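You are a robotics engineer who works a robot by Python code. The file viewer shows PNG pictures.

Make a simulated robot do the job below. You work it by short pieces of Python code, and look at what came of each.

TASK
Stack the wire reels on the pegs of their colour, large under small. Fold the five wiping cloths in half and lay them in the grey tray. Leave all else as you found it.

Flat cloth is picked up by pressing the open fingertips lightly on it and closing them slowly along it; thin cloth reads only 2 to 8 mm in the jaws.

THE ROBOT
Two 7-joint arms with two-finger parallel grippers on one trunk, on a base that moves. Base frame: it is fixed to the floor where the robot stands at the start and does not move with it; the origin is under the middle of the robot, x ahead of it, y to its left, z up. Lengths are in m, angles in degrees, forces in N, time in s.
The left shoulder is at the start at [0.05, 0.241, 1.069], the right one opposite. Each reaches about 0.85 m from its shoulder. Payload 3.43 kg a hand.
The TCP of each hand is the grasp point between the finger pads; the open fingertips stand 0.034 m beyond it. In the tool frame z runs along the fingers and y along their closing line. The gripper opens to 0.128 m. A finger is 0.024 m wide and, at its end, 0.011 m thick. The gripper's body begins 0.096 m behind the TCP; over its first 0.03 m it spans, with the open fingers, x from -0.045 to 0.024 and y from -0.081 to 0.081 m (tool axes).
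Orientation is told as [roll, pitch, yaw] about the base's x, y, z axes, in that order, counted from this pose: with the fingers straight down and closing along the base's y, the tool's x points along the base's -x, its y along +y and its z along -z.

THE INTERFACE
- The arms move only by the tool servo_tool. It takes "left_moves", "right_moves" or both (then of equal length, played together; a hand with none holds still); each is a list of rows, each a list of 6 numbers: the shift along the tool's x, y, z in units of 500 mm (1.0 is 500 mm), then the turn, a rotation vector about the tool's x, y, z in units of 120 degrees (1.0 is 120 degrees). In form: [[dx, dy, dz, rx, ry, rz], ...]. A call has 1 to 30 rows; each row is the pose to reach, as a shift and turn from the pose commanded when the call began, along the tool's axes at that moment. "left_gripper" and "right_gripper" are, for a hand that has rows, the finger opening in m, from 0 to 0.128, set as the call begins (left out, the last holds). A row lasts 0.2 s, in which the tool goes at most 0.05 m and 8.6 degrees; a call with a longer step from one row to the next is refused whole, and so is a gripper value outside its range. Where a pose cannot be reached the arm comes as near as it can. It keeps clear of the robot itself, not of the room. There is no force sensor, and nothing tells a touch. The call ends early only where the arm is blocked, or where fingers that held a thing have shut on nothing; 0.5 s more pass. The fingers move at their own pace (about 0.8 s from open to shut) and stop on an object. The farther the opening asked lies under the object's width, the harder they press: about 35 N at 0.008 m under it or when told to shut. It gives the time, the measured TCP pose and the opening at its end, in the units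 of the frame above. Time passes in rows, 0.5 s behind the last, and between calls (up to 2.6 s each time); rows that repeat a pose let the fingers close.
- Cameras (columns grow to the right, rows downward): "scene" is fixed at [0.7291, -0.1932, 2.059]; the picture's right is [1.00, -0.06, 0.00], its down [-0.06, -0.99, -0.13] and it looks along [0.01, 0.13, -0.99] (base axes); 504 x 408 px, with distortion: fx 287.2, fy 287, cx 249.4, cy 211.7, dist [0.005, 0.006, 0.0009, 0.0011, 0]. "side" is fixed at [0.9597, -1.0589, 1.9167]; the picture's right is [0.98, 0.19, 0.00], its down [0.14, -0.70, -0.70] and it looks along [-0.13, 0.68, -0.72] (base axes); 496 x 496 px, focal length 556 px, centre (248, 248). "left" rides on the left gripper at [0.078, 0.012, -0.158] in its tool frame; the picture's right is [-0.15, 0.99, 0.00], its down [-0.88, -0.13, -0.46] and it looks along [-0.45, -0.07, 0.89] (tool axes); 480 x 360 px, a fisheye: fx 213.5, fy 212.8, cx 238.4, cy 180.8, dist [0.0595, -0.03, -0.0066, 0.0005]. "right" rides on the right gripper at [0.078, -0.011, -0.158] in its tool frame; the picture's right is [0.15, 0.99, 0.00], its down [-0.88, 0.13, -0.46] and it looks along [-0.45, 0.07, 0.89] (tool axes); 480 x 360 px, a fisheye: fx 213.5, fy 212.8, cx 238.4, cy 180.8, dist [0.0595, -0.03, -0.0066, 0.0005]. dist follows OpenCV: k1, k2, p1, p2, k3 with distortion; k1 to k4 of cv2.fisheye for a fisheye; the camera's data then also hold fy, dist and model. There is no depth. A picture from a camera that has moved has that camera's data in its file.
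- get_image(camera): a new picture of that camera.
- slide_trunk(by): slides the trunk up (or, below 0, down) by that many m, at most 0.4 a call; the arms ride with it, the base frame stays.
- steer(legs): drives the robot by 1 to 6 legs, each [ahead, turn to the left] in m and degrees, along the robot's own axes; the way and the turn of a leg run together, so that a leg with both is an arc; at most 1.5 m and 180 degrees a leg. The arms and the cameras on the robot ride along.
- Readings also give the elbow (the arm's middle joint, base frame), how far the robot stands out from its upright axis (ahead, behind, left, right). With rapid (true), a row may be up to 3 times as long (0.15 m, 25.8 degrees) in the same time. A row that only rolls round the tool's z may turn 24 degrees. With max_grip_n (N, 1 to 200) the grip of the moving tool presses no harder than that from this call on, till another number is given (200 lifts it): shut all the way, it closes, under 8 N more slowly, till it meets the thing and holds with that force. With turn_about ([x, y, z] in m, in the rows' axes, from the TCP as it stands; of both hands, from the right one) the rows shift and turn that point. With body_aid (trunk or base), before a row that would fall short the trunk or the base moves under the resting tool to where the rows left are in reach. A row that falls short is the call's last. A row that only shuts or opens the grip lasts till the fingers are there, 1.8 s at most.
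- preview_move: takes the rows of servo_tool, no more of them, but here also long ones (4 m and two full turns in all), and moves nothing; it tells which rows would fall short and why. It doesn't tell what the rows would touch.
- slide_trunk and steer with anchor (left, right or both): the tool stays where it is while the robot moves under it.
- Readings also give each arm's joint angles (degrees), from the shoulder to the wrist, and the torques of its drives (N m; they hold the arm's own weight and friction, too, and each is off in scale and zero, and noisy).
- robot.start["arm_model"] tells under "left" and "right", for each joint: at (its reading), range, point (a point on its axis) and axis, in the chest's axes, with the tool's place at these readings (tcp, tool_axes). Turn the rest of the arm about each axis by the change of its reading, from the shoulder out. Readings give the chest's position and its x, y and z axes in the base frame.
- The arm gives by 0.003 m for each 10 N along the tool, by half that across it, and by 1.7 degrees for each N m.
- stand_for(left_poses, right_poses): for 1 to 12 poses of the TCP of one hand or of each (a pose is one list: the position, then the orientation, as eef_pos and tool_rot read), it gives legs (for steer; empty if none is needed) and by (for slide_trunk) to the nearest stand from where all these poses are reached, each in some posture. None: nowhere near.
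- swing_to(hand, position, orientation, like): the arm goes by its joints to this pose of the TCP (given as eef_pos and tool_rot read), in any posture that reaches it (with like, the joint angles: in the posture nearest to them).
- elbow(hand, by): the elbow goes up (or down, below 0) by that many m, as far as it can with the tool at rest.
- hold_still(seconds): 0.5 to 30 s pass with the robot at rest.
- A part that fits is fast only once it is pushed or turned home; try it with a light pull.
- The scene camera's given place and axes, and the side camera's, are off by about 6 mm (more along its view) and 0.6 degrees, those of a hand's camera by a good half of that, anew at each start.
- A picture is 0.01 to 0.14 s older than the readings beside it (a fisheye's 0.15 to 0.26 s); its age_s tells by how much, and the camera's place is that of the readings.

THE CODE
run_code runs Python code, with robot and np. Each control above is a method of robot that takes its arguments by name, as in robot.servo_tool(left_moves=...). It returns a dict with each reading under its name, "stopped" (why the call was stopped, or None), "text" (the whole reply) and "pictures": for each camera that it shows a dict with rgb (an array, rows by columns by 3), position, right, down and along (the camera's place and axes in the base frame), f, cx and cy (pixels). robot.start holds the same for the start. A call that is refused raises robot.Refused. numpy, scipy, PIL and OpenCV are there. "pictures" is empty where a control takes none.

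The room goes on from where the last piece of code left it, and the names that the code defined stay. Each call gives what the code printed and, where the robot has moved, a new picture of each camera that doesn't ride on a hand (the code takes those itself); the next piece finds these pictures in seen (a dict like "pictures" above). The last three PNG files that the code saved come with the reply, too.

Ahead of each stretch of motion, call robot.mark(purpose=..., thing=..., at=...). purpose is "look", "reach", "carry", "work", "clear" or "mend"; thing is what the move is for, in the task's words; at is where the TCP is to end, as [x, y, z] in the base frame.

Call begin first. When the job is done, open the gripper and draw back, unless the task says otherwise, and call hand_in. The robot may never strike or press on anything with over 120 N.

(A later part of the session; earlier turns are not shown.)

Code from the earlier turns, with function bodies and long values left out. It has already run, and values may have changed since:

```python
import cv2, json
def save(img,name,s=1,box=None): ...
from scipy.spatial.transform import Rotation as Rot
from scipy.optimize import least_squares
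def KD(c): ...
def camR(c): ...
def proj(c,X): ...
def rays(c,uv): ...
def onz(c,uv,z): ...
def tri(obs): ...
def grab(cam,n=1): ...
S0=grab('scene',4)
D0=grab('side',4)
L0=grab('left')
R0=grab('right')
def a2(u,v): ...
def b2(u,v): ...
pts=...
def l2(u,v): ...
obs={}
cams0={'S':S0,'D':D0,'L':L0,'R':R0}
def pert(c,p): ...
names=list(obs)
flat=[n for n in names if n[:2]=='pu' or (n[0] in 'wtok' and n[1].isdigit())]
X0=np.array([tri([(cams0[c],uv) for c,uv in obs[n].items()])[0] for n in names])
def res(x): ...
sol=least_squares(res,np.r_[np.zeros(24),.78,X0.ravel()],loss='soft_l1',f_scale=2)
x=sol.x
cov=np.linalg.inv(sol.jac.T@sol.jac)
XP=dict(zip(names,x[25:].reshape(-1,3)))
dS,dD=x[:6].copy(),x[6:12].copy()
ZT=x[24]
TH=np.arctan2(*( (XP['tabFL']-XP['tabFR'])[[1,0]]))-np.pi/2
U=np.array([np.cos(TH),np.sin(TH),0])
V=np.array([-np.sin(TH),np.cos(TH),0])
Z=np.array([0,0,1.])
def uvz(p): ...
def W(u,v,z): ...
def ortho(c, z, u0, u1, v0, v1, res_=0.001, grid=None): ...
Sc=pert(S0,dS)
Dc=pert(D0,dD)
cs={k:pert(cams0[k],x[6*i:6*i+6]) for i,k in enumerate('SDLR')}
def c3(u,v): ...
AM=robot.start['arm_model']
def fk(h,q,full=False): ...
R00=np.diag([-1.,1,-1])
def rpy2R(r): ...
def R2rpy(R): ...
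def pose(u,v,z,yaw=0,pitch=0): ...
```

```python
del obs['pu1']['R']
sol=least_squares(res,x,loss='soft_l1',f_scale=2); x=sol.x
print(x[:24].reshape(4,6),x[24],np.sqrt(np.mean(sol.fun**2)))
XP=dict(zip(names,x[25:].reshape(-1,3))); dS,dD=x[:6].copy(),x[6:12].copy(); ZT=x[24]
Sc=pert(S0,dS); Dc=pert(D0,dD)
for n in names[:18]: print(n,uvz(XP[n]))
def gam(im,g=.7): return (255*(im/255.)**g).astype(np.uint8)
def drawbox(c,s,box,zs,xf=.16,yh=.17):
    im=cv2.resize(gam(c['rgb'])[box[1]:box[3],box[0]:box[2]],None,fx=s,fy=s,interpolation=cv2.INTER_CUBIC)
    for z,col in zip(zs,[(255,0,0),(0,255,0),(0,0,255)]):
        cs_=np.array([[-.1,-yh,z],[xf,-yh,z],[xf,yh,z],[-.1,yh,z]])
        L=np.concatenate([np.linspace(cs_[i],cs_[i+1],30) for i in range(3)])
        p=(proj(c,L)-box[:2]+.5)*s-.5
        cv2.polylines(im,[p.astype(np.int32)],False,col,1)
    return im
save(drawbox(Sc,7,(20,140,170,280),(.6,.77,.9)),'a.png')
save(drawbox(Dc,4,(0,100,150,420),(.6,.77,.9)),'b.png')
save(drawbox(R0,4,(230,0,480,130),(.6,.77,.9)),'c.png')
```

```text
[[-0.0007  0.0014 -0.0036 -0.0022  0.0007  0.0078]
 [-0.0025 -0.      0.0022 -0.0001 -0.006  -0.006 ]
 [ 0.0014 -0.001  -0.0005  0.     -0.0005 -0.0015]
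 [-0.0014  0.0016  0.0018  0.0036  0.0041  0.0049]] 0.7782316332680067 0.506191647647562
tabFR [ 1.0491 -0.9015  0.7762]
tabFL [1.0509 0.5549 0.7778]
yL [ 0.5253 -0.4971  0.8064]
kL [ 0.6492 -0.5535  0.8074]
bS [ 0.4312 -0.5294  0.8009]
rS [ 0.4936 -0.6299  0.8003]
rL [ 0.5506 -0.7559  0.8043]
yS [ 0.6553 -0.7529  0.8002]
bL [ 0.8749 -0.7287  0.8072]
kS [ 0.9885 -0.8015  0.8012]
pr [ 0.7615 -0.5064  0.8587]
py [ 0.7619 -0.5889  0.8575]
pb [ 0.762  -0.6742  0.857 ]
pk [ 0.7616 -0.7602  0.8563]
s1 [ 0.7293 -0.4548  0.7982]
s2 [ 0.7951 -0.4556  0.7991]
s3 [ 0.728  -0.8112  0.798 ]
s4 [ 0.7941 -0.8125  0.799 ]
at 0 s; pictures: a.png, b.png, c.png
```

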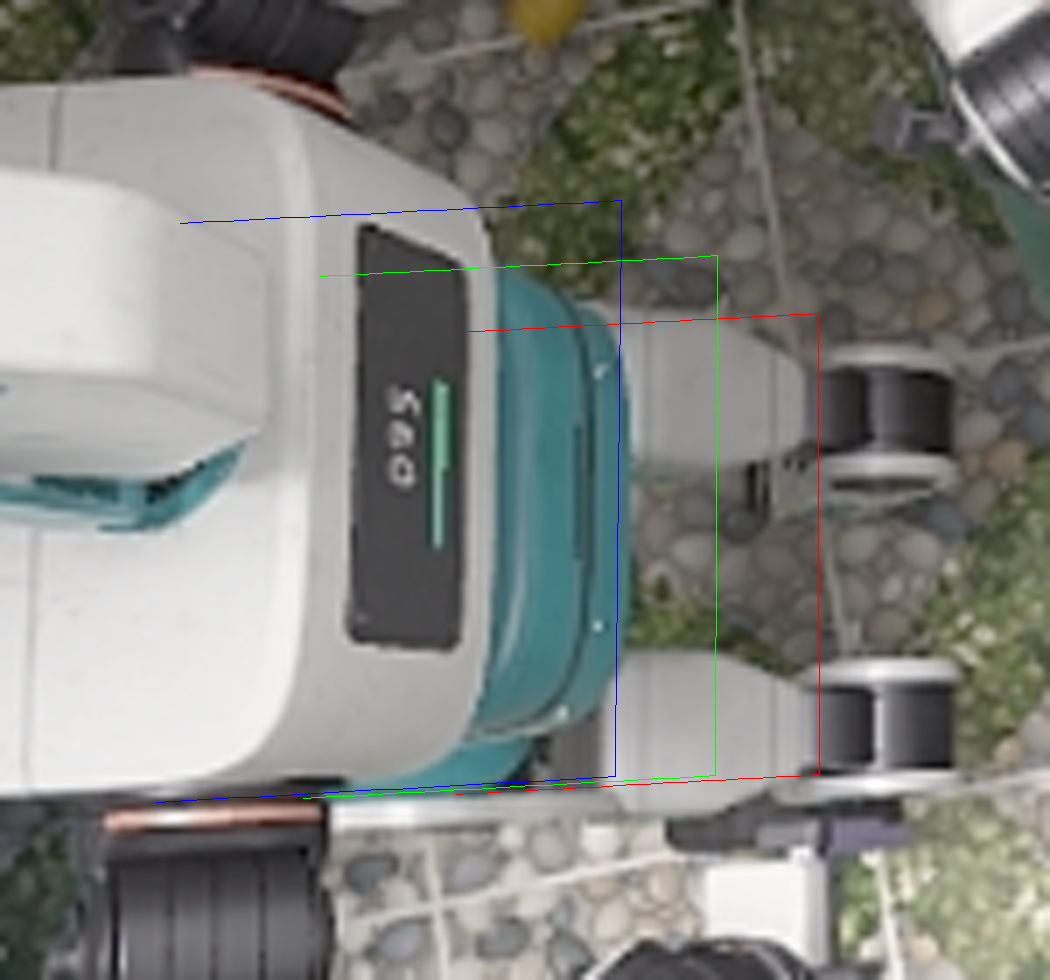

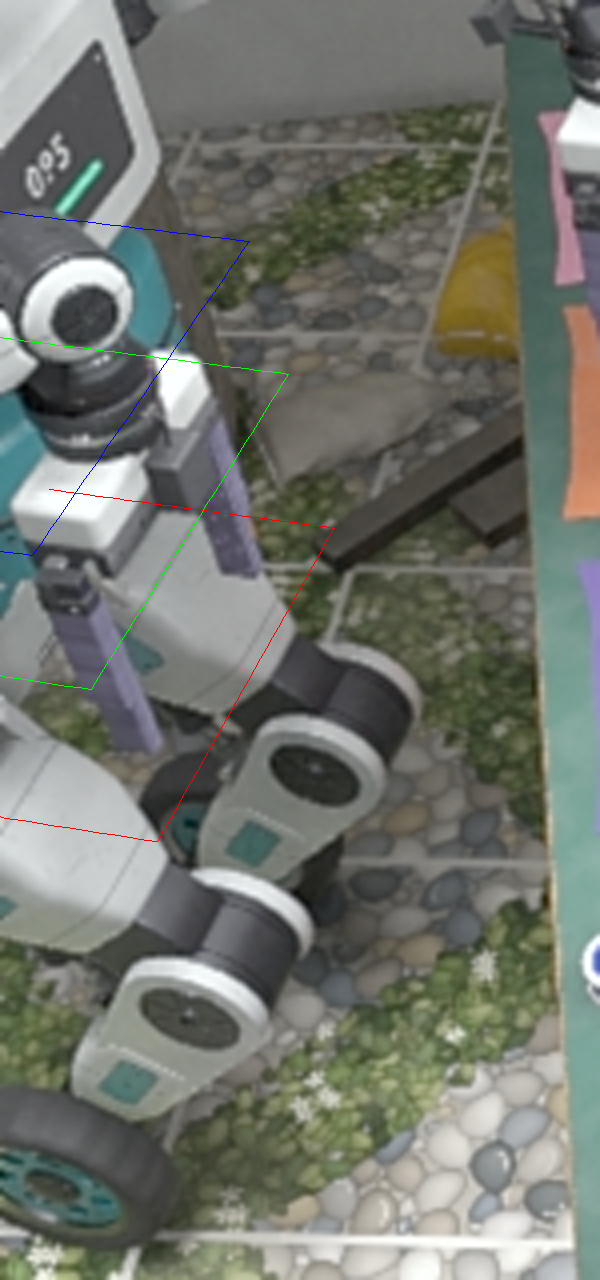

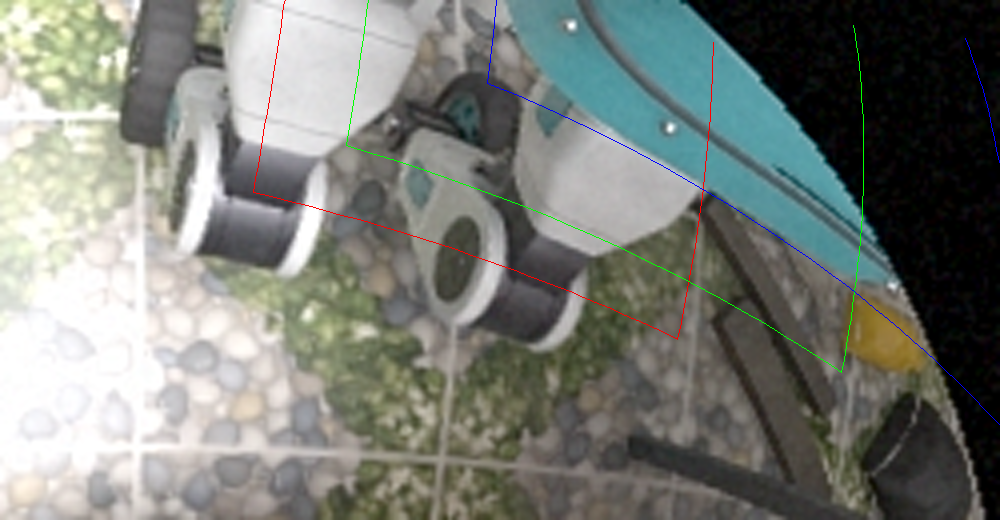

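```python
def cr(u,v,s,o): return np.array([o[0]+(u+.5)/s-.5,o[1]+(v+.5)/s-.5])
Rc=pert(R0,x[18:24])
for a,b in [((600,371),(892,285)),((598,625),(670,127)),((561,712),(570,25))]:
    print(tri([(Sc,cr(*a,7,(20,140))),(Rc,cr(*b,4,(230,0)))]))
for px in [(500,820),(600,810),(545,740),(600,740)]:
    p=cr(*px,7,(20,140)); print(px,[onz(Sc,p,z)[0] for z in (.6,.7,.8)])
save(gam(D0['rgb']),'a.png',8,(0,170,90,320))
```

```text
(array([0.1332, 0.0745, 0.8689]), [array([0.07, 0.  ]), array([ 0.06, -0.1 ])])
(array([ 0.1332, -0.0792,  0.8682]), [array([-0.02, -0.  ]), array([-0.02,  0.03])])
(array([ 0.1133, -0.1296,  0.8701]), [array([ 0.03, -0.  ]), array([ 0.02, -0.06])])
(500, 820) [array([-0.0686, -0.1898,  0.6   ]), array([-0.0141, -0.1901,  0.7   ]), array([ 0.0404, -0.1905,  0.8   ])]
(600, 810) [array([ 0.0028, -0.1866,  0.6   ]), array([ 0.0524, -0.1872,  0.7   ]), array([ 0.102 , -0.1878,  0.8   ])]
(545, 740) [array([-0.0374, -0.1344,  0.6   ]), array([ 0.015 , -0.1385,  0.7   ]), array([ 0.0673, -0.1427,  0.8   ])]
(600, 740) [array([ 0.0022, -0.1365,  0.6   ]), array([ 0.0518, -0.1405,  0.7   ]), array([ 0.1015, -0.1445,  0.8   ])]
at 0 s; pictures: a.png
```

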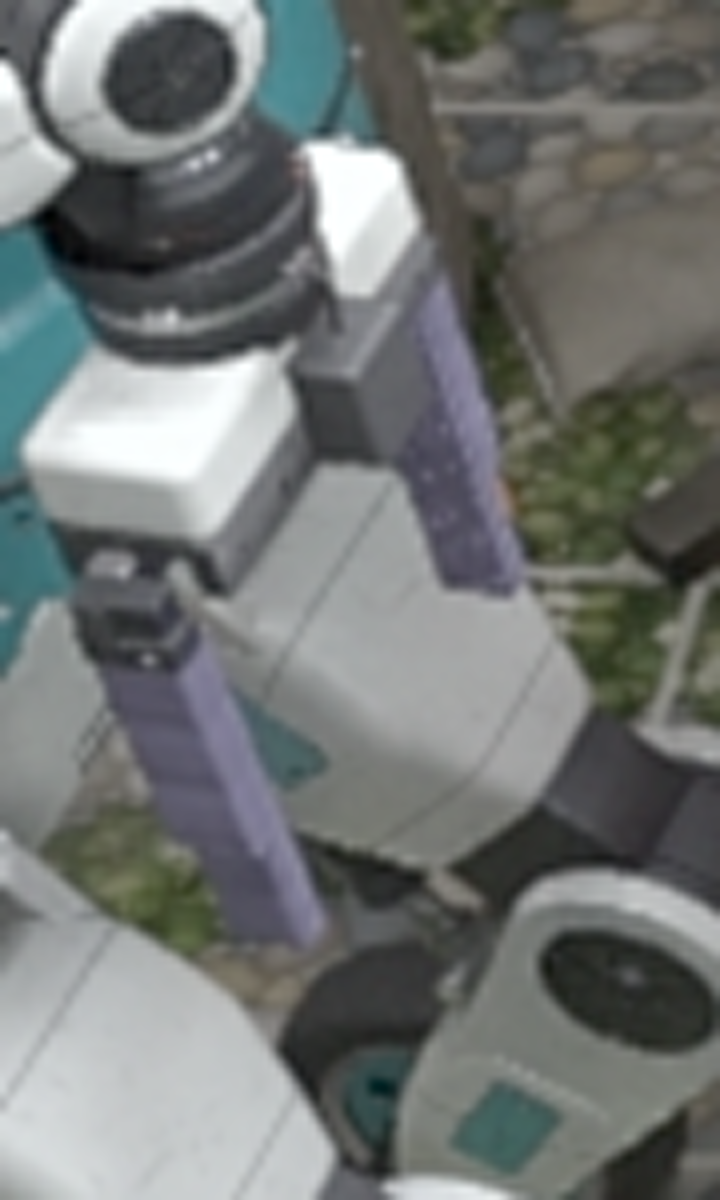

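```python
from scipy.spatial.transform import Slerp
from scipy.interpolate import CubicSpline, PchipInterpolator
ST=dict(robot.start)
def upd(r):
    global ST
    for k,v in r.items():
        if k not in('pictures',): ST[k]=v
    return r
def cur(h): return np.array(ST[h+'_eef_pos']),rpy2R(ST[h+'_tool_rot'])
THD=np.degrees(TH)
def Rz(a): return Rot.from_euler('z',a,degrees=True).as_matrix()
def TR(yaw=0,pitch=0,roll=0):
    # orientation in the table frame; pitch>0 swings the fingertips toward tool -x (away from the camera)
    return Rz(THD+yaw)@Rot.from_euler('y',-pitch,degrees=True).as_matrix()@Rot.from_euler('x',roll,degrees=True).as_matrix()@R00
def row(p0,R0_,p,R):
    return list(R0_.T@(p-p0)/.5)+list(np.degrees(Rot.from_matrix(R0_.T@R).as_rotvec())/120)
def chest(): return np.array(ST['chest position']),np.array(ST['chest axes']).T
def standpose(u0,v0,psi,z=1.0687): return W(u0,v0,z),Rz(THD+psi)
def to_now(stand,p,R):
    c,Rc_=chest(); M=Rc_@stand[1].T
    return c+M@(p-stand[0]),M@R
def ik(h,p,R,q0,it=60,w=.02,qref=None):
    q=np.array(q0,float); rg=np.array(AM[h]['range'])
    for _ in range(it):
        pe,Re,P_,A_=fk(h,q,True)
        e=np.r_[p-pe,.3*Rot.from_matrix(R@Re.T).as_rotvec()]
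        if np.linalg.norm(e)<1e-4: break
        J=np.r_[np.cross(A_,pe-P_).T,.3*A_.T]
        dq=np.degrees(J.T@np.linalg.solve(J@J.T+w*w*np.eye(6),e))
        dq*=min(1,15/np.abs(dq).max()); q=np.clip(q+dq,rg[:,0]+1,rg[:,1]-1)
    return q,np.linalg.norm(e)
REEL={k:uvz(XP[k]) for k in ['yL','kL','rL','bL','bS','rS','yS','kS']}
PEG={k:uvz(XP['p'+k]) for k in 'rybk'}
def prev(stand,h,poses,show=True):
    p0,R0_=cur(h); rows=[row(p0,R0_,*to_now(stand,p,R)) for p,R in poses]
    r=robot.preview_move(**{h+'_moves':rows}); 
    if show: print(r['text'])
    return r
stand=standpose(.17,-.55,25)
for k,yaw,pit in [('kL',-60,0),('yL',-60,0),('rL',-60,0),('bL',-60,0),('bS',-60,0),('rS',-60,0),('yS',-60,0),('kS',0,25)]:
    R=TR(yaw,pit); a=REEL[k]; b=PEG[k[0]]
    print(k); r=prev(stand,'right',[(W(a[0],a[1],.9),R),(W(a[0],a[1],.815),R),(W(a[0],a[1],.91),R),(W(b[0],b[1],.91),R),(W(b[0],b[1],.835),R)])
print(r)
```

```text
kL
every row is in reach
yL
every row is in reach
rL
every row is in reach
bL
every row is in reach
bS
every row is in reach
rS
right hand would fall short: row 1, 2, 3 (row 1: joint 4 at its end (1 is at the shoulder); short by 0.006 m and 3.0 degrees; another posture of the arm reaches the last pose; with body_aid the robot looks for a place from which the rows are in reach)
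yS
every row is in reach
kS
every row is in reach
{'stopped': None, 'text': 'every row is in reach', 'every row is in reach': '', 'pictures': {}}
at 0 s; pictures: scene, side
```

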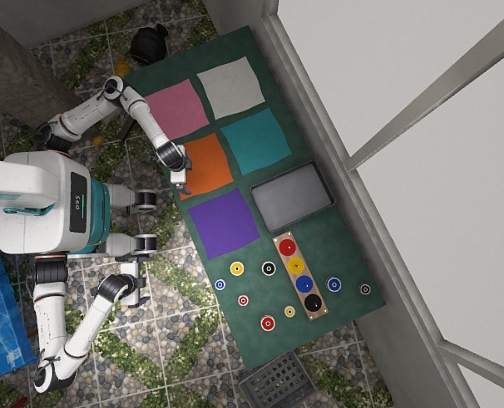

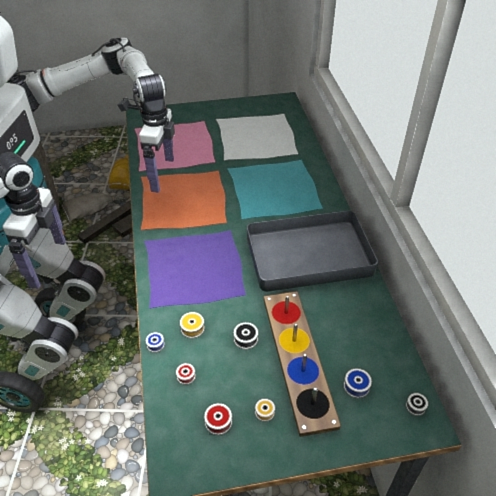

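```python
def base_uv():
    xx,yy,hd=ST['robot x, y, heading']; p=uvz([xx,yy,0]); return np.array([p[0],p[1],hd-THD])
def roll_legs(s,legs):
    u,v,a=s; out=[]
    for L,t in legs:
        n=40
        for i in range(n):
            am=np.radians(a+t/n/2); u+=L/n*np.cos(am); v+=L/n*np.sin(am); a+=t/n; out.append((u,v,a))
    return np.array(out)
BODY=np.array([[.11,.13],[.11,-.13],[.08,.195],[.08,-.195],[-.1,.195],[-.1,-.195],[-.28,.12],[-.28,-.12]])
def clearance(path):
    a=np.radians(path[:,2])[:,None]
    return .394-(path[:,0:1]+BODY[:,0]*np.cos(a)-BODY[:,1]*np.sin(a)).max()
s=base_uv(); print(s)
def mk(z): return [[.08,-90-s[2]],[z[0],0],[z[1],110]]
z=least_squares(lambda z:roll_legs(s,mk(z))[-1,:2]-[.17,-.58],[.4,.2]).x
legs=mk(z); print(legs,clearance(roll_legs(s,legs)))
robot.mark(purpose='reach',thing='wire reels',at=[float(t) for t in W(.586,-.725,.994)])
r=upd(robot.steer(legs=[[float(a),float(b)] for a,b in legs])); print(r['text']); print(base_uv())
R1=grab('right'); L1=grab('left'); save(R1['rgb'],'a.png',2); save(L1['rgb'],'b.png',2)
```

```text
[  0.0037   0.0015 -21.4253]
[[0.08, np.float64(-68.57465026499402)], [np.float64(0.4324915104528321), 0], [np.float64(0.17722038672617643), 110]] 0.07617119306387404
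time: 10.3
left_eef_pos: [0.6758, -0.0901, 0.9742]
left_tool_rot: [0.0, 0.0, 39.3]
left_gripper_width: 0.128
left_joint angles: [107.7, 24.2, -90.3, 81.1, -75.0, 99.2, -121.8]
left_joint torques: [9.7, -0.48, 5.78, -2.49, 0.11, -0.03, 0.16]
left_elbow: [0.39, -0.013, 1.157]
right_eef_pos: [0.799, -0.4908, 0.9943]
right_tool_rot: [0.0, 0.0, 39.3]
right_gripper_width: 0.128
right_joint angles: [138.3, 63.8, -112.4, 121.0, -61.6, 98.2, -124.9]
right_joint torques: [8.06, -4.09, 4.75, -2.47, 0.07, -0.05, -0.07]
right_elbow: [0.804, -0.787, 1.178]
trunk travel left (down, up): [-0.24, 0.161]
robot x, y, heading: [0.3582, -0.493, 39.5]
stands out: [0.55, 0.28, 0.41, 0.58]
chest position: [0.3584, -0.4914, 1.0687]
chest axes: [[0.7739, 0.6334, 0.0001], [-0.6334, 0.7739, 0.0001], [0.0, -0.0001, 1.0]]
cut short: leg 3
[ 0.1554 -0.5892 18.2747]
at 10 s; pictures: scene, side, a.png, b.png
```

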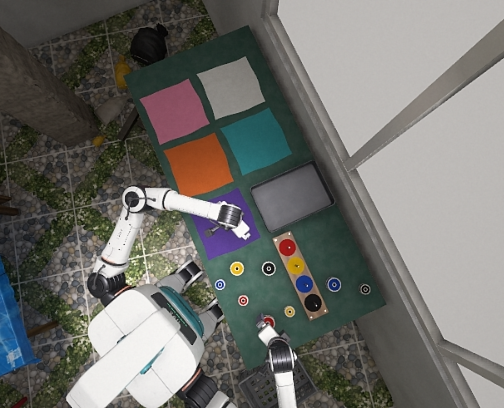

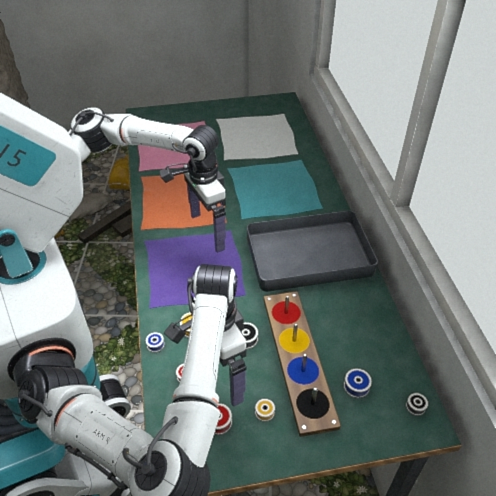

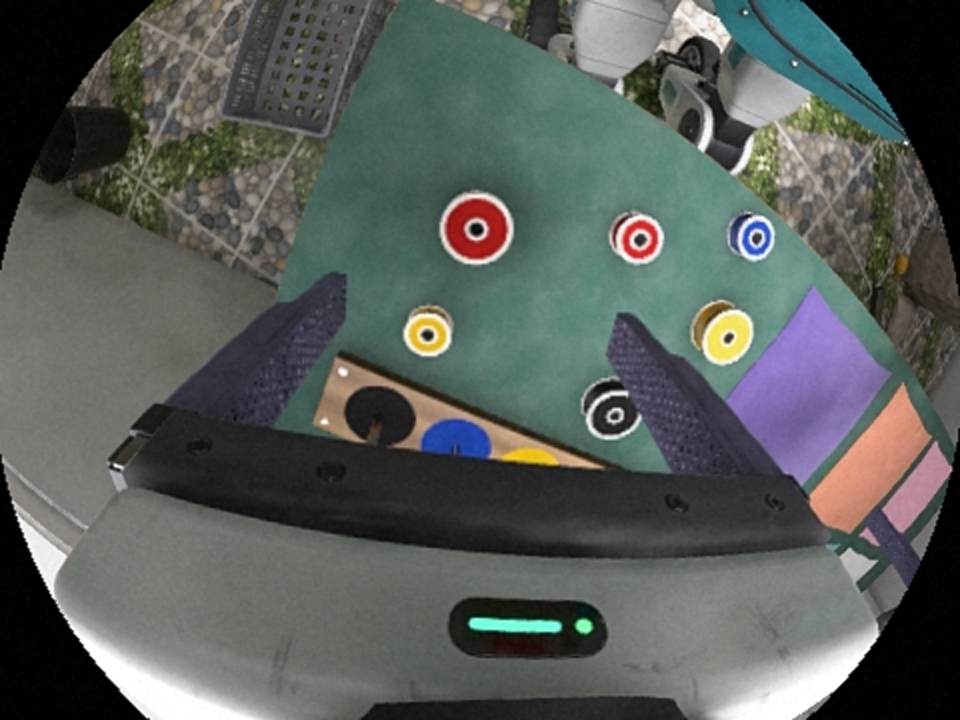

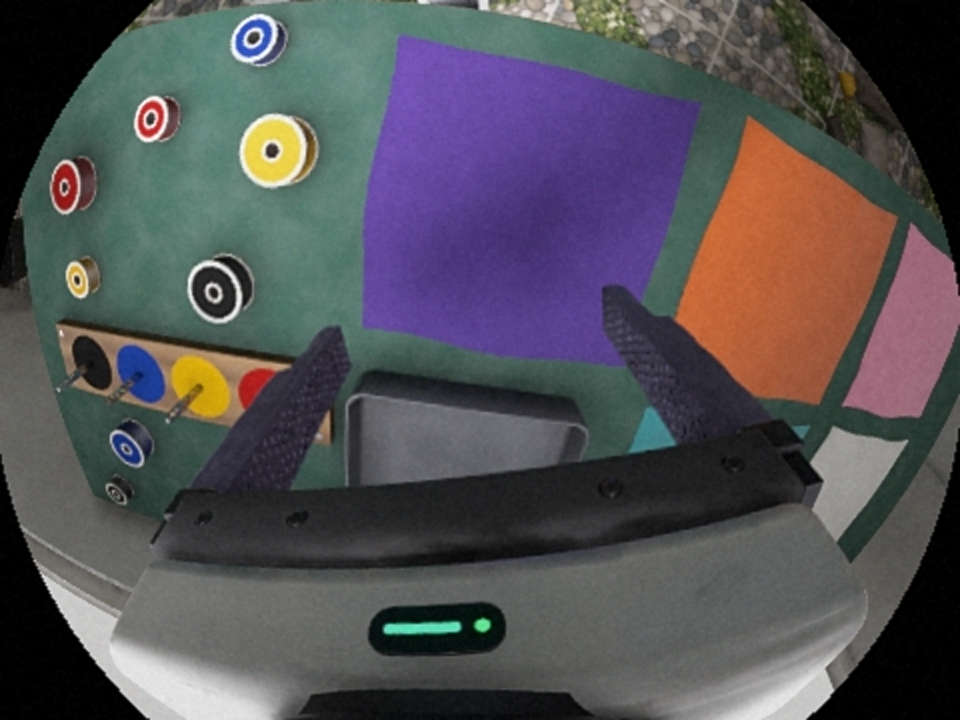

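```python
print({k:v for k,v in r.items() if k not in('pictures','text')})
S1=grab('scene'); D1=grab('side')
d=np.abs(S1['rgb'].astype(int)-S0['rgb']).max(2).astype(np.uint8)
save(np.clip(d*4.,0,255).astype(np.uint8),'a.png',2)
save(gam(S1['rgb']),'b.png',5,(60,230,300,408))
save(gam(R1['rgb']),'c.png',4,(230,0,480,130))
```

```text
{'stopped': None, 'time': 10.3, 'left_eef_pos': [0.6758, -0.0901, 0.9742], 'left_tool_rot': [0.0, 0.0, 39.3], 'left_gripper_width': 0.128, 'left_joint angles': [107.7, 24.2, -90.3, 81.1, -75.0, 99.2, -121.8], 'left_joint torques': [9.7, -0.48, 5.78, -2.49, 0.11, -0.03, 0.16], 'left_elbow': [0.39, -0.013, 1.157], 'right_eef_pos': [0.799, -0.4908, 0.9943], 'right_tool_rot': [0.0, 0.0, 39.3], 'right_gripper_width': 0.128, 'right_joint angles': [138.3, 63.8, -112.4, 121.0, -61.6, 98.2, -124.9], 'right_joint torques': [8.06, -4.09, 4.75, -2.47, 0.07, -0.05, -0.07], 'right_elbow': [0.804, -0.787, 1.178], 'trunk travel left (down, up)': [-0.24, 0.161], 'robot x, y, heading': [0.3582, -0.493, 39.5], 'stands out': [0.55, 0.28, 0.41, 0.58], 'chest position': [0.3584, -0.4914, 1.0687], 'chest axes': [[0.7739, 0.6334, 0.0001], [-0.6334, 0.7739, 0.0001], [0.0, -0.0001, 1.0]], 'cut short': 'leg 3'}
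at 10 s; pictures: a.png, b.png, c.png
```

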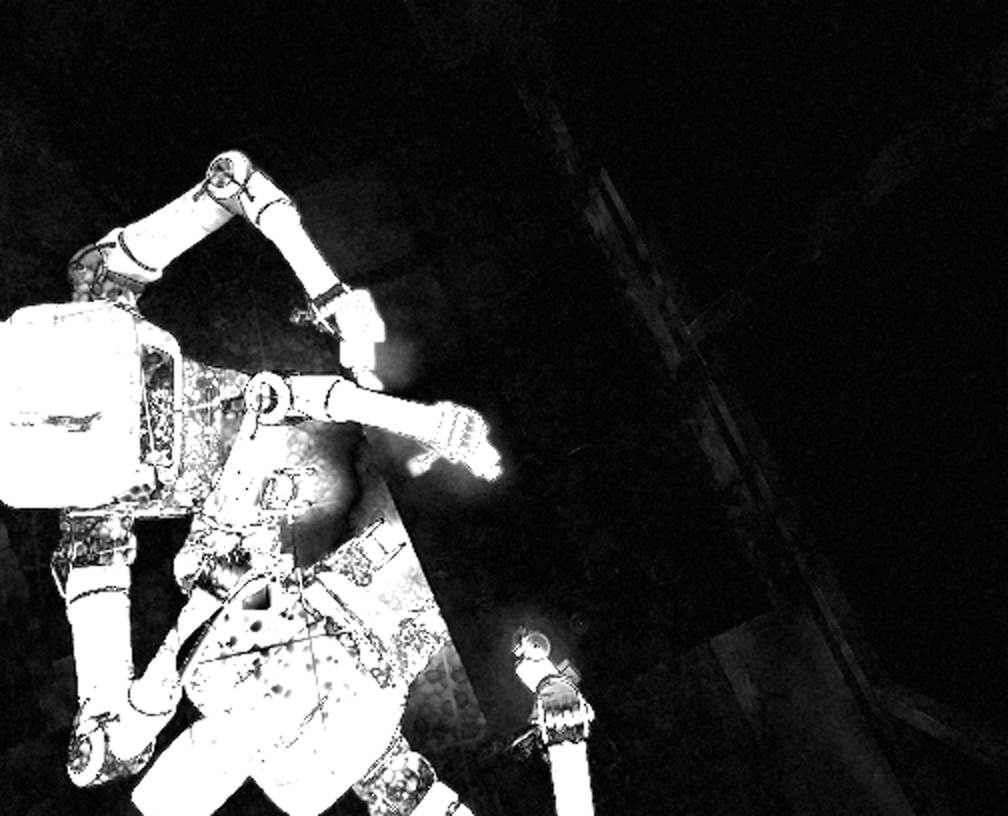

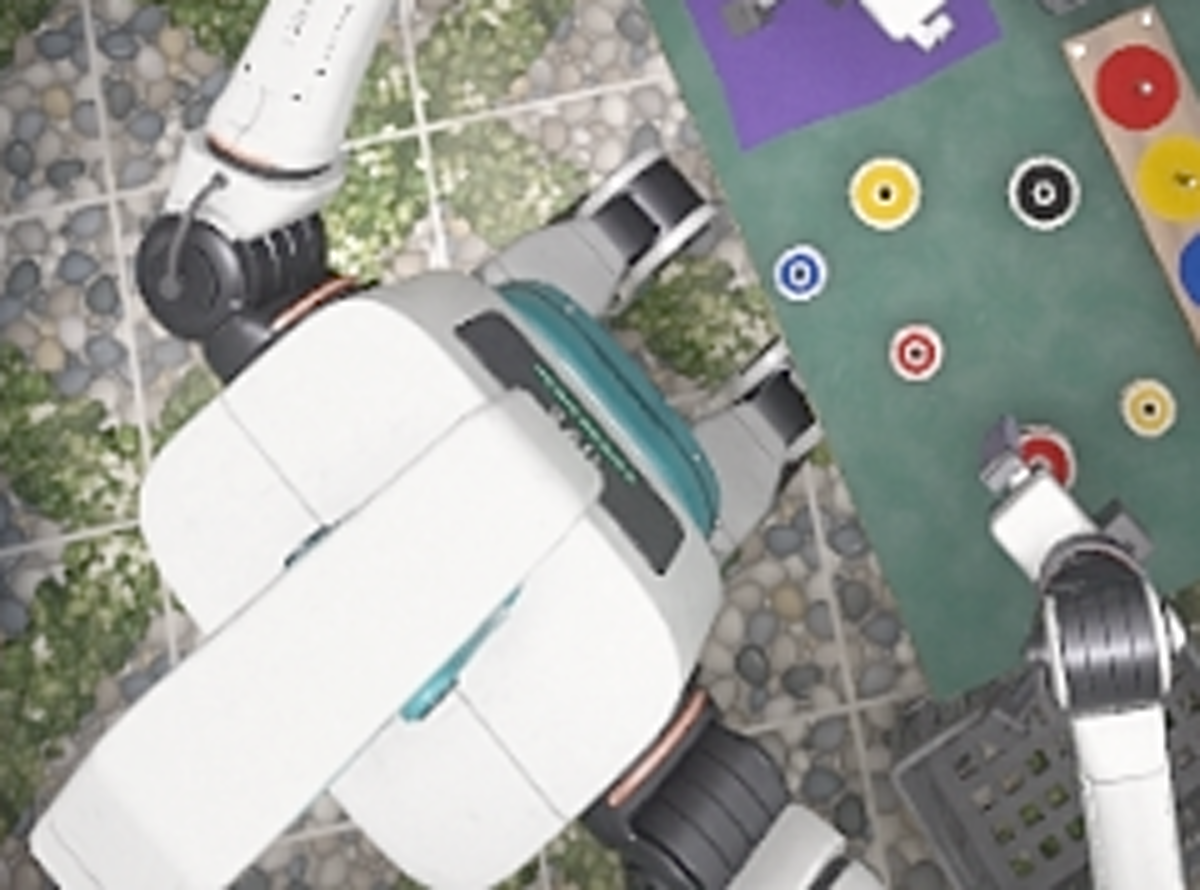

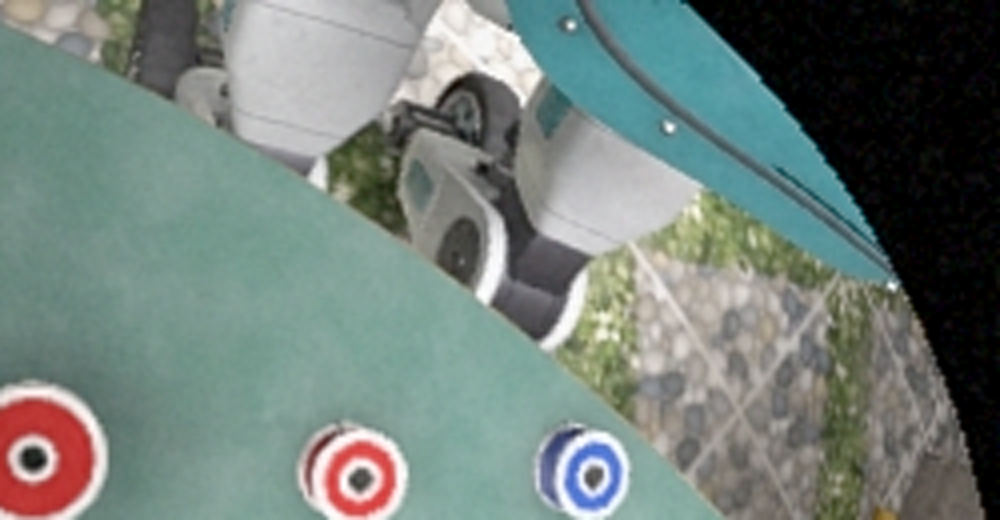

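```python
from scipy.ndimage import map_coordinates, gaussian_filter1d
from scipy.sparse import lil_matrix
MOUNT={'S':dS.copy(),'D':dD.copy(),'L':x[12:18].copy(),'R':x[18:24].copy()}
VIEWS=[]
def tag(c,k,h=None):
    c=dict(c); c['k']=k
    if h: c['tcp']=cur(h); c['gw']=ST[h+'_gripper_width']
    return c
def cal(c): return pert(c,MOUNT[c['k']])
def gmask(c):
    m=np.zeros(c['rgb'].shape[:2],np.uint8)
    if 'tcp' not in c: return m
    p,R=c['tcp']; cc=cal(c); g=c['gw']/2
    boxes=[((-.013,.013),(s*(g-.001),s*(g+.013+.008*k)),(z0,z1)) for s in(-1,1) for k,(z0,z1) in enumerate([(0,.036),(-.05,0),(-.1,-.05)])]
    boxes+=[((-.045,.0245),(y,y+.021),(-.14,-.096)) for y in np.arange(-.084,.08,.021)]
    for bx,by,bz in boxes:
        P_=np.array([[a,b,d] for a in bx for b in by for d in bz])@R.T+p
        cv2.fillConvexPoly(m,cv2.convexHull(proj(cc,P_).astype(np.int32)),1)
    m[300:]=1
    return m
def samp(im,uv):
    return np.stack([map_coordinates(im[...,i],[uv[...,1],uv[...,0]],order=3,mode='nearest',prefilter=False) for i in range(3)],-1)
def circ(cen,r,n=72):
    a=np.linspace(0,2*np.pi,n,endpoint=False); return cen+r*np.c_[np.cos(a),np.sin(a),0*a]
def fitcirc(c,cen,r,kind,w=(.005,.003,.002),mask=None,free_r=True):
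    cc=cal(c); im=c['rgb'].astype(float); cen=np.array(cen,float)
    if mask is None: mask=gmask(c)
    n=72; a=np.linspace(0,2*np.pi,n,endpoint=False); E=np.c_[np.cos(a),np.sin(a),0*a]
    for ww in w:
        rr=np.linspace(r-ww,r+ww,41); X=cen+E[:,None,:]*rr[None,:,None]
        uv=proj(cc,X.reshape(-1,3)).reshape(n,41,2)
        ok=(uv[...,0].min(1)>1)&(uv[...,1].min(1)>1)&(uv[...,0].max(1)<im.shape[1]-2)&(uv[...,1].max(1)<im.shape[0]-2)
        ui=np.clip(uv.round().astype(int),0,[im.shape[1]-1,im.shape[0]-1]); ok&=mask[ui[...,1],ui[...,0]].max(1)==0
        v=samp(im,uv)
        if kind=='ring': f=v.min(-1)          # colour inside, white outside
        elif kind=='hub': f=-v.min(-1)
        elif kind=='hole': f=v.mean(-1)
        elif kind=='r': f=v[...,1]+v[...,2]
        elif kind=='y': f=v[...,2]
        elif kind in('b','k'): f=v[...,0]+v[...,1]
        g=np.gradient(gaussian_filter1d(f,1.5,axis=1),axis=1); j=g[:,1:-1].argmax(1)+1; i=np.arange(n)
        g0,g1,g2=g[i,j-1],g[i,j],g[i,j+1]; ok&=(j>1)&(j<39)
        if ok.sum()<25: return None
        ok&=g1>.35*np.median(g1[ok])
        if ok.sum()<25: return None
        dj=np.clip((g0-g2)/(2*(g0-2*g1+g2)-1e-9),-1,1); re=r-ww+(j+dj)*ww/20
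        Pp=(cen+E*re[:,None])[ok][:,:2]
        s_=least_squares(lambda q:np.hypot(*(Pp-q[:2]).T)-(q[2] if free_r else r),[cen[0],cen[1],r],loss='cauchy',f_scale=.0004,x_scale=.001)
        cen[:2]=s_.x[:2]; r=s_.x[2] if free_r else r
    inl=np.abs(s_.fun)<.0008
    return dict(cen=cen,r=r,n=int(inl.sum()),rms=float(np.sqrt(np.mean(s_.fun[inl]**2))),uv=proj(cc,cen)[0])
PT={k:XP[k].copy() for k in REEL}
for k in PT: PT[k][2]=.8065 if k[1]=='L' else .8005
for k in 'rybk': PT['d'+k]=np.r_[XP['p'+k][:2],.796]
vS0=tag(S0,'S'); vD0=tag(D0,'D'); vR1=tag(R1,'R','right'); vL1=tag(L1,'L','left')
for c in (vS0,vD0,vR1,vL1):
    print(c['k'])
    for k,p in PT.items():
        f=fitcirc(c,p,.0375,k[1]) if k[0]=='d' else fitcirc(c,p,.0245 if k[1]=='L' else .016,'ring')
        if f: print(' ',k,uvz(f['cen']),round(f['r'],4),f['n'],round(f['rms'],5))
save(R1['rgb'],'a.png',8,(190,85,290,185)); 
im=R1['rgb'].copy(); im[gmask(vR1)>0]//=2; save(im,'b.png',2); save(L1['rgb'],'c.png',8,(15,115,145,255))
```

```text
S
  yL [ 0.5247 -0.4967  0.8065] 0.0231 70 0.00027
  kL [ 0.6497 -0.5525  0.8065] 0.0234 70 0.00031
  rL [ 0.5514 -0.7568  0.8065] 0.0237 66 0.00035
  bL [ 0.8757 -0.7283  0.8065] 0.0236 66 0.00027
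  bS [ 0.4304 -0.529   0.8005] 0.0161 72 0.00024
  rS [ 0.4943 -0.6303  0.8005] 0.0159 70 0.00025
  yS [ 0.6553 -0.7529  0.8005] 0.0159 72 0.00027
  kS [ 0.9892 -0.8016  0.8005] 0.0158 72 0.00027
  dr [ 0.7617 -0.5047  0.796 ] 0.0367 71 0.00034
  dy [ 0.7603 -0.5896  0.796 ] 0.0345 38 0.00037
  db [ 0.7618 -0.6758  0.796 ] 0.0366 69 0.00035
  dk [ 0.7616 -0.7611  0.796 ] 0.0367 69 0.00038
D
  yL [ 0.5247 -0.4963  0.8065] 0.0237 72 0.00029
  kL [ 0.6497 -0.5522  0.8065] 0.0236 72 0.00017
  rL [ 0.5512 -0.756   0.8065] 0.024 72 0.00015
  bL [ 0.8755 -0.7279  0.8065] 0.024 72 0.00017
  bS [ 0.4306 -0.5285  0.8005] 0.0158 72 0.00017
  rS [ 0.4941 -0.6296  0.8005] 0.0158 72 0.0002
  yS [ 0.6554 -0.7525  0.8005] 0.0163 72 0.00014
  kS [ 0.9891 -0.801   0.8005] 0.0159 72 0.00022
  dr [ 0.7618 -0.504   0.796 ] 0.0361 68 0.00025
  dy [ 0.7615 -0.5893  0.796 ] 0.0342 70 0.00029
  db [ 0.7616 -0.6746  0.796 ] 0.0364 69 0.00021
  dk [ 0.7615 -0.76    0.796 ] 0.0363 68 0.0002
R
  yL [ 0.5248 -0.4982  0.8065] 0.0242 72 0.00026
  kL [ 0.651  -0.5543  0.8065] 0.0241 43 0.00027
  rL [ 0.5519 -0.759   0.8065] 0.0248 72 0.00022
  bS [ 0.4307 -0.531   0.8005] 0.0163 72 0.00024
  rS [ 0.4943 -0.6322  0.8005] 0.0164 72 0.00025
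  yS [ 0.6571 -0.7556  0.8005] 0.0166 72 0.0002
  db [ 0.7647 -0.677   0.796 ] 0.037 41 0.00024
  dk [ 0.7649 -0.7635  0.796 ] 0.0371 62 0.00032
L
  yL [ 0.527  -0.4993  0.8065] 0.0245 72 0.00016
  kL [ 0.6517 -0.5551  0.8065] 0.0242 72 0.00022
  rL [ 0.5537 -0.7585  0.8065] 0.0242 65 0.0003
  bL [ 0.8767 -0.73    0.8065] 0.0233 45 0.00044
  bS [ 0.433  -0.5316  0.8005] 0.0166 72 0.00019
  rS [ 0.4965 -0.6326  0.8005] 0.0165 72 0.0002
  yS [ 0.6576 -0.7549  0.8005] 0.016 69 0.00028
  kS [ 0.9888 -0.8022  0.8005] 0.0155 38 0.00039
  dy [ 0.7631 -0.5922  0.796 ] 0.0346 50 0.00043
  db [ 0.7639 -0.6781  0.796 ] 0.0366 67 0.00028
  dk [ 0.7638 -0.7633  0.796 ] 0.0365 60 0.00029
at 10 s; pictures: a.png, b.png, c.png
```

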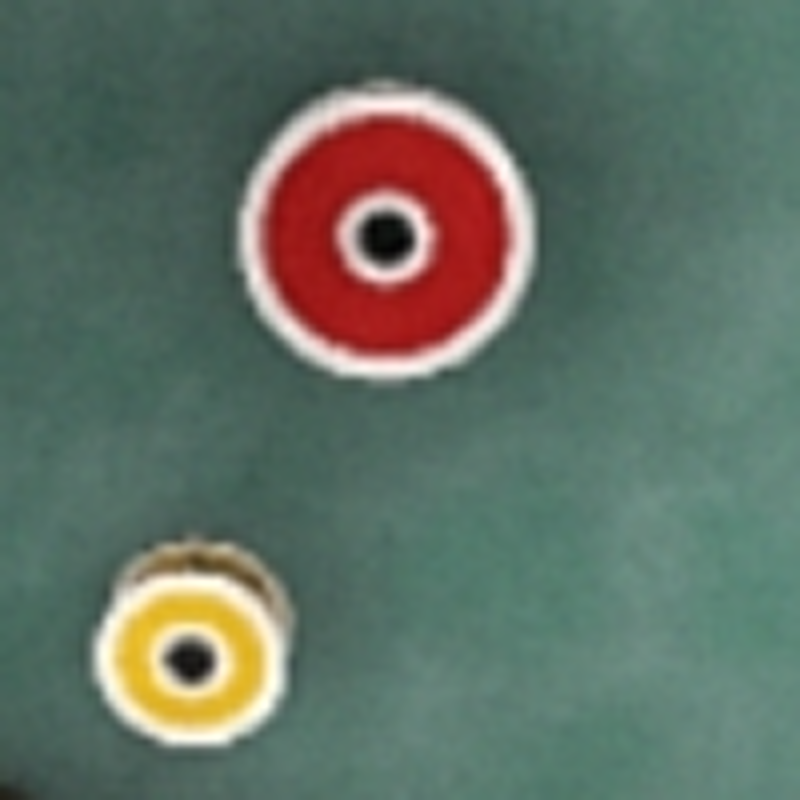

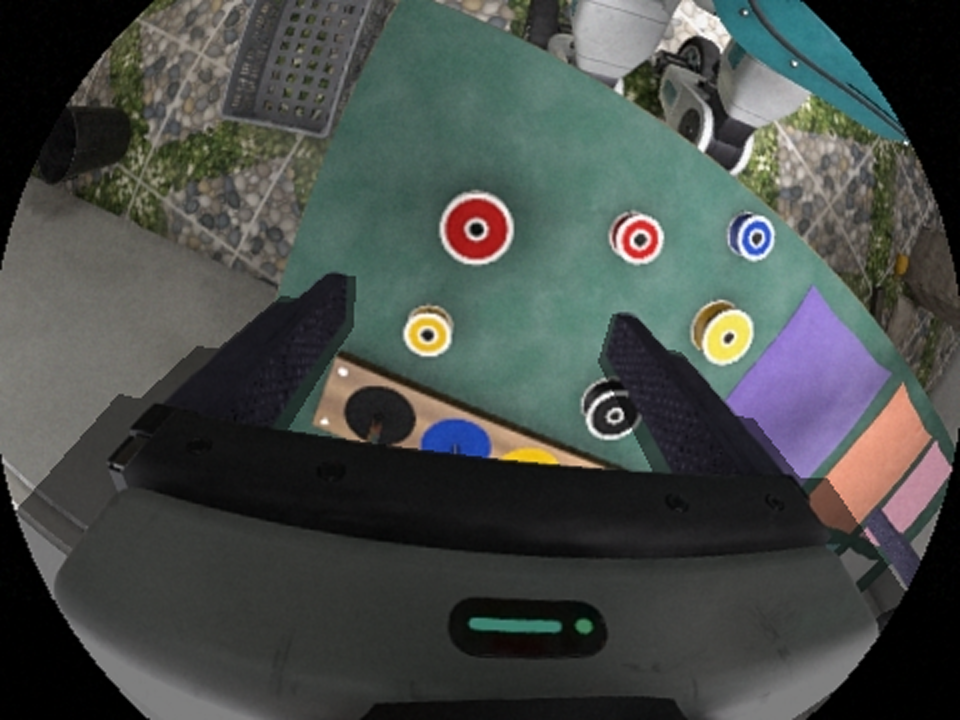

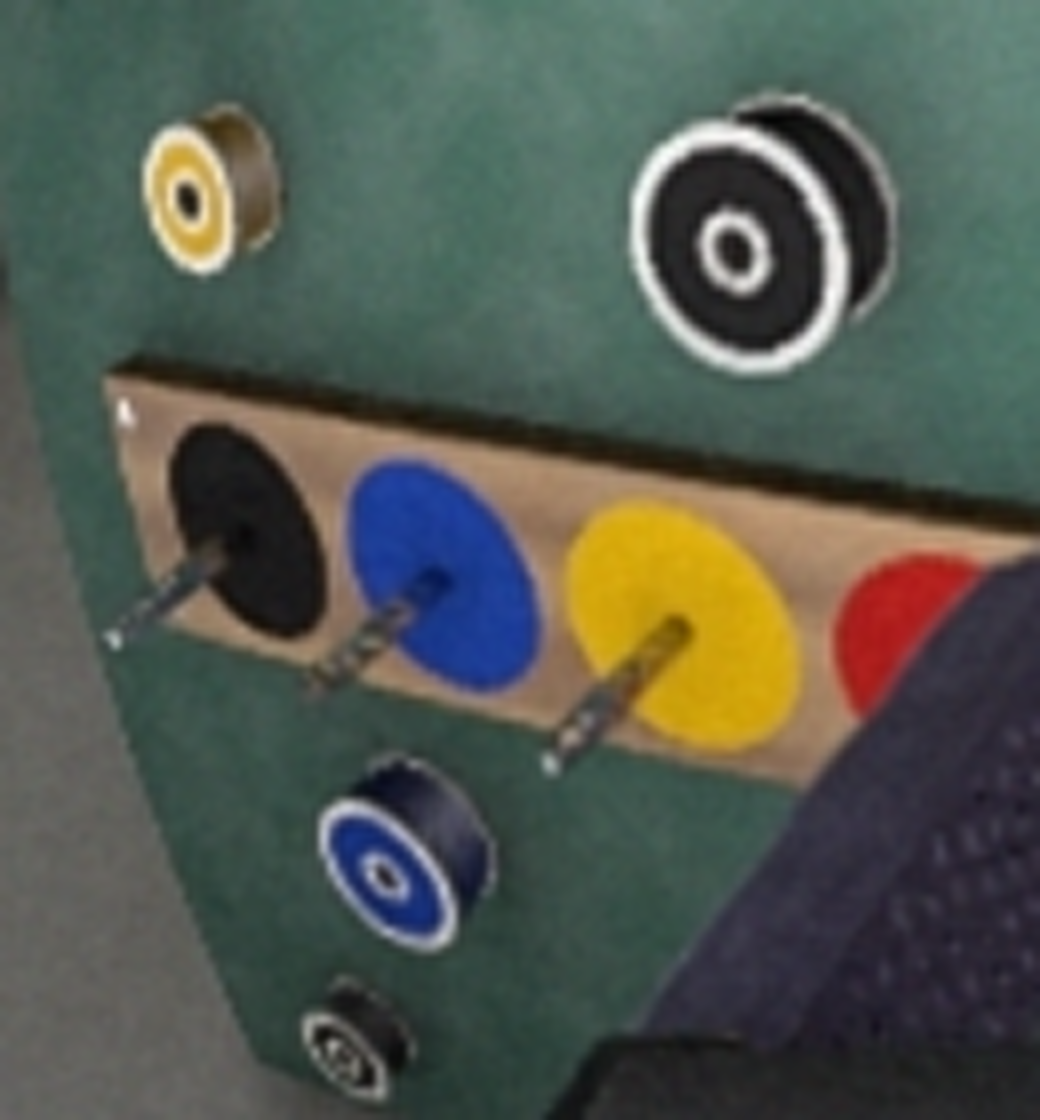

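```python
ZL={'L':.8065,'S':.8005,'d':.796,'t':ZT+.002}
def zk(k): return 'd' if k[0]=='d' else ('t' if k in flat else k[1])
for n in flat: PT[n]=XP[n].copy()
ONTABLE=set(REEL); COVERED=set()
def measure(c,skip=(),verbose=True):
    m=gmask(c); o={}
    for k,p in PT.items():
        if k in flat or k in skip: continue
        if k in REEL and k not in ONTABLE: continue
        if k in COVERED: continue
        f=fitcirc(c,p,.0368 if k!='dy' else .035,k[1],mask=m) if k[0]=='d' else fitcirc(c,p,.0245 if k[1]=='L' else .0163,'ring',mask=m)
        if f and f['n']>=40 and np.linalg.norm(f['cen']-p)<.006:
            o[k]=(f['uv'],(.12 if f['n']>64 else .3)*(1.5 if k=='dy' else 1))
            if verbose: print(' ',k,np.round(uvz(f['cen']-p)[:2]*1e3,1),round(f['r'],4),f['n'],end=';')
    if verbose: print()
    c['obs']=o; return c
for c in (vS0,vD0,vR1,vL1): VIEWS.append(measure(c,verbose=False))
vL0=tag(L0,'L'); vR0=tag(R0,'R'); vL0['obs']={}; vR0['obs']={}; VIEWS+=[vL0,vR0]
for c in (vS0,vD0,vL0,vR0):
    for n in flat:
        if c['k'] in obs[n]: c['obs'][n]=(obs[n][c['k']],.5)
for n in ('bS','rS','rL','yL'): vL0['obs'][n]=(obs[n]['L'],.5)
vL1['obs'].update({'pu4':(l2(399,35),.5),'pu1':(l2(701,103),.5),'pu3':(l2(363,326),.5),'o4':(l2(748,115),.5),'o1':(l2(898,215),.5)})
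vR1['obs'].update({'pu4':(l2(812,286),.5),'pu1':(l2(892,373),.5)})
VP={}
def BA(verbose=True):
    keys=list(PT); nv=len(VIEWS); zs='LSdt'
    def un(xx):
        mo={k:xx[6*i:6*i+6] for i,k in enumerate('SDLR')}; zz=dict(zip(zs,xx[24:28]))
        P_={k:np.r_[xx[28+2*i:30+2*i],zz[zk(k)]] for i,k in enumerate(keys)}
        return mo,zz,P_,xx[28+2*len(keys):].reshape(nv,6)
    pre=[(camR(c),np.array([c['obs'][k][0] for k in c['obs']]).reshape(-1,2),np.array([c['obs'][k][1] for k in c['obs']])) for c in VIEWS]
    def f(xx):
        mo,zz,P_,vp=un(xx); r=[]
        for k in 'SDLR':
            s=1 if k in 'SD' else .55
            r+=[mo[k][:3]/(np.array([.004,.004,.007])*s),mo[k][3:]/(np.radians(.45)*s)]
        for c,p,(M,uv,sg) in zip(VIEWS,vp,pre):
            s=1 if c['k'] in 'LR' else .01
            r+=[p[:3]/(.0005*s),p[3:]/(np.radians(.08)*s)]
            if len(sg): r.append(((proj(pert(c,mo[c['k']]+p),np.array([P_[k] for k in c['obs']]))-uv)/sg[:,None]).ravel())
        return np.concatenate(r)
    x0=np.r_[np.concatenate([MOUNT[k] for k in 'SDLR']),[ZL[k] for k in zs],np.concatenate([PT[k][:2] for k in keys]),np.concatenate([c.get('vp',np.zeros(6)) for c in VIEWS])]
    s_=least_squares(f,x0,loss='soft_l1',f_scale=1.5,x_scale=.001,max_nfev=15)
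    mo,zz,P_,vp=un(s_.x); MOUNT.update(mo); ZL.update(zz); PT.update(P_)
    for c,p in zip(VIEWS,vp): c['vp']=p
    sd=np.sqrt(np.diag(np.linalg.inv(s_.jac.T@s_.jac)))
    if verbose:
        print('rms',np.sqrt(np.mean(s_.fun**2)),'z',{k:round(v,4) for k,v in zz.items()},'sdz',sd[24:28]*1e3,'sdxy',sd[28:30]*1e3)
        print('R mount',mo['R']*1e3,'sd',sd[18:24]*1e3); print('last view',vp[-1]*1e3)
        print({k:tuple(np.round(uvz(P_[k])[:2],4).tolist()) for k in keys if k not in flat})
BA()
def path(p0,R0_,wps,v=.04,w=7.5,ease=True):
    # smooth path through (p,R) waypoints; v: m a row, w: degrees a row
    P_=np.array([p0]+[a for a,b in wps]); Rs=[R0_]+[b for a,b in wps]
    d=[max(np.linalg.norm(P_[i+1]-P_[i])/v,np.degrees(Rot.from_matrix(Rs[i].T@Rs[i+1]).magnitude())/w,1e-3) for i in range(len(wps))]
    t=np.r_[0,np.cumsum(d)]; Q=uvz(P_)
    sp=PchipInterpolator(t,Q) ; sl=Slerp(t,Rot.from_matrix(Rs))
    tt=np.linspace(0,t[-1],400); Qd=sp(tt); Pd=Qd[:,:1]*U+Qd[:,1:2]*V+Qd[:,2:]*Z; Rd=sl(tt)
    ds=np.maximum(np.linalg.norm(np.diff(Pd,axis=0),axis=1)/v,np.degrees((Rd[:-1].inv()*Rd[1:]).magnitude())/w)+1e-9
    s_=np.r_[0,np.cumsum(ds)]; L=s_[-1]
    n=max(1,int(np.ceil(L+(1.0 if ease and L>1 else 0))))
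    wt=np.ones(n)
    if ease and n>=3: wt[0]=.6; wt[-1]=.4
    ss=np.cumsum(wt)/wt.sum()*L; ti=np.clip(np.interp(ss,s_,tt),0,t[-1])
    return [(W(*q),R) for q,R in zip(sp(ti),sl(ti).as_matrix())]
def resample(p0,R0_,ps,n):
    P_=np.array([p0]+[a for a,b in ps]); t=np.linspace(0,1,len(P_)); ti=np.linspace(0,1,n+1)[1:]
    return list(zip(PchipInterpolator(t,P_)(ti),Slerp(t,Rot.from_matrix([R0_]+[b for a,b in ps]))(ti).as_matrix()))
CMD={}
def go(right=None,left=None,rg=None,lg=None,dry=False,base=None,quiet=False,**kw):
    a={}
    for h,ps,g in(('right',right,rg),('left',left,lg)):
        if ps is None: continue
        p0,R0_=(base or {}).get(h) or cur(h)
        a[h+'_moves']=[[float(t) for t in row(p0,R0_,p,R)] for p,R in ps]
        if g is not None and not dry: a[h+'_gripper']=float(g)
    t=robot.preview_move(**{k:v for k,v in a.items() if k.endswith('moves')})['text']
    if dry: print(len(right or left),'rows:',t); return t
    if t!='every row is in reach' and not kw.pop('force',False): raise RuntimeError(t)
    kw.pop('force',None)
    r=upd(robot.servo_tool(**a,**kw))
    for h,ps in(('right',right),('left',left)):
        if ps is None: continue
        CMD[h]=ps[-1]; p,R=cur(h)
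        if not quiet: print(h,'uvz',uvz(p),'err mm',np.round(uvz(p-ps[-1][0])*1e3,1),'deg',np.round(np.degrees(Rot.from_matrix(R@ps[-1][1].T).magnitude()),2),'w',ST[h+'_gripper_width'],'q',ST[h+'_joint angles'])
    extra={k:v for k,v in r.items() if k not in robot.start}
    if r['stopped'] or extra: print('STOPPED',r['stopped'],extra)
    return r
def mark(purpose,thing,p): robot.mark(purpose=purpose,thing=thing,at=[round(float(t),4) for t in p])
def look(h,name='a.png',s=2):
    c=tag(grab(h),h[0].upper(),h)
    if name: save(c['rgb'],name,s)
    return c
stand=None
def prevn(h,poses):
    p0,R0_=cur(h); print(robot.preview_move(**{h+'_moves':[row(p0,R0_,p,R) for p,R in poses]})['text'])
for k,yaw,pit in [('rL',-45,0),('kL',-60,0),('yL',-60,0),('bL',-60,0),('bL',20,15),('bS',-60,0),('rS',-60,0),('yS',-60,0),('kS',0,30),('kS',0,35)]:
    R=TR(yaw,pit); a=REEL[k]; b=PEG[k[0]]
    print(k,yaw,pit,end=' '); prevn('right',[(W(a[0],a[1],.9),R),(W(a[0],a[1],.815),R),(W(a[0],a[1],.91),R),(W(b[0],b[1],.91),R),(W(b[0],b[1],.835),R)])
```

```text
rms 0.5056742454559244 z {'L': np.float64(0.8068), 'S': np.float64(0.8008), 'd': np.float64(0.797), 't': np.float64(0.7803)} sdz [2.6389 2.6299 2.6703 2.698 ] sdxy [1.3721 1.5274]
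R mount [-1.2325  2.2793  4.1241  1.9258  1.2694  1.8227] sd [1.7125 1.9628 2.4646 3.0219 2.2627 2.3078]
last view [-0.1771 -0.0158 -0.0945  0.0533  0.3907  0.8543]
{'yL': (0.5259, -0.4972), 'kL': (0.6508, -0.5534), 'rL': (0.5521, -0.7572), 'bL': (0.8765, -0.7294), 'bS': (0.4317, -0.5293), 'rS': (0.4951, -0.6306), 'yS': (0.6563, -0.7538), 'kS': (0.99, -0.8027), 'dr': (0.7628, -0.5056), 'dy': (0.7624, -0.591), 'db': (0.7625, -0.6764), 'dk': (0.7623, -0.7618)}
rL -45 0 every row is in reach
kL -60 0 every row is in reach
yL -60 0 every row is in reach
bL -60 0 every row is in reach
bL 20 15 every row is in reach
bS -60 0 every row is in reach
rS -60 0 every row is in reach
yS -60 0 every row is in reach
kS 0 30 every row is in reach
kS 0 35 every row is in reach
at 10 s; pictures: scene, side
```

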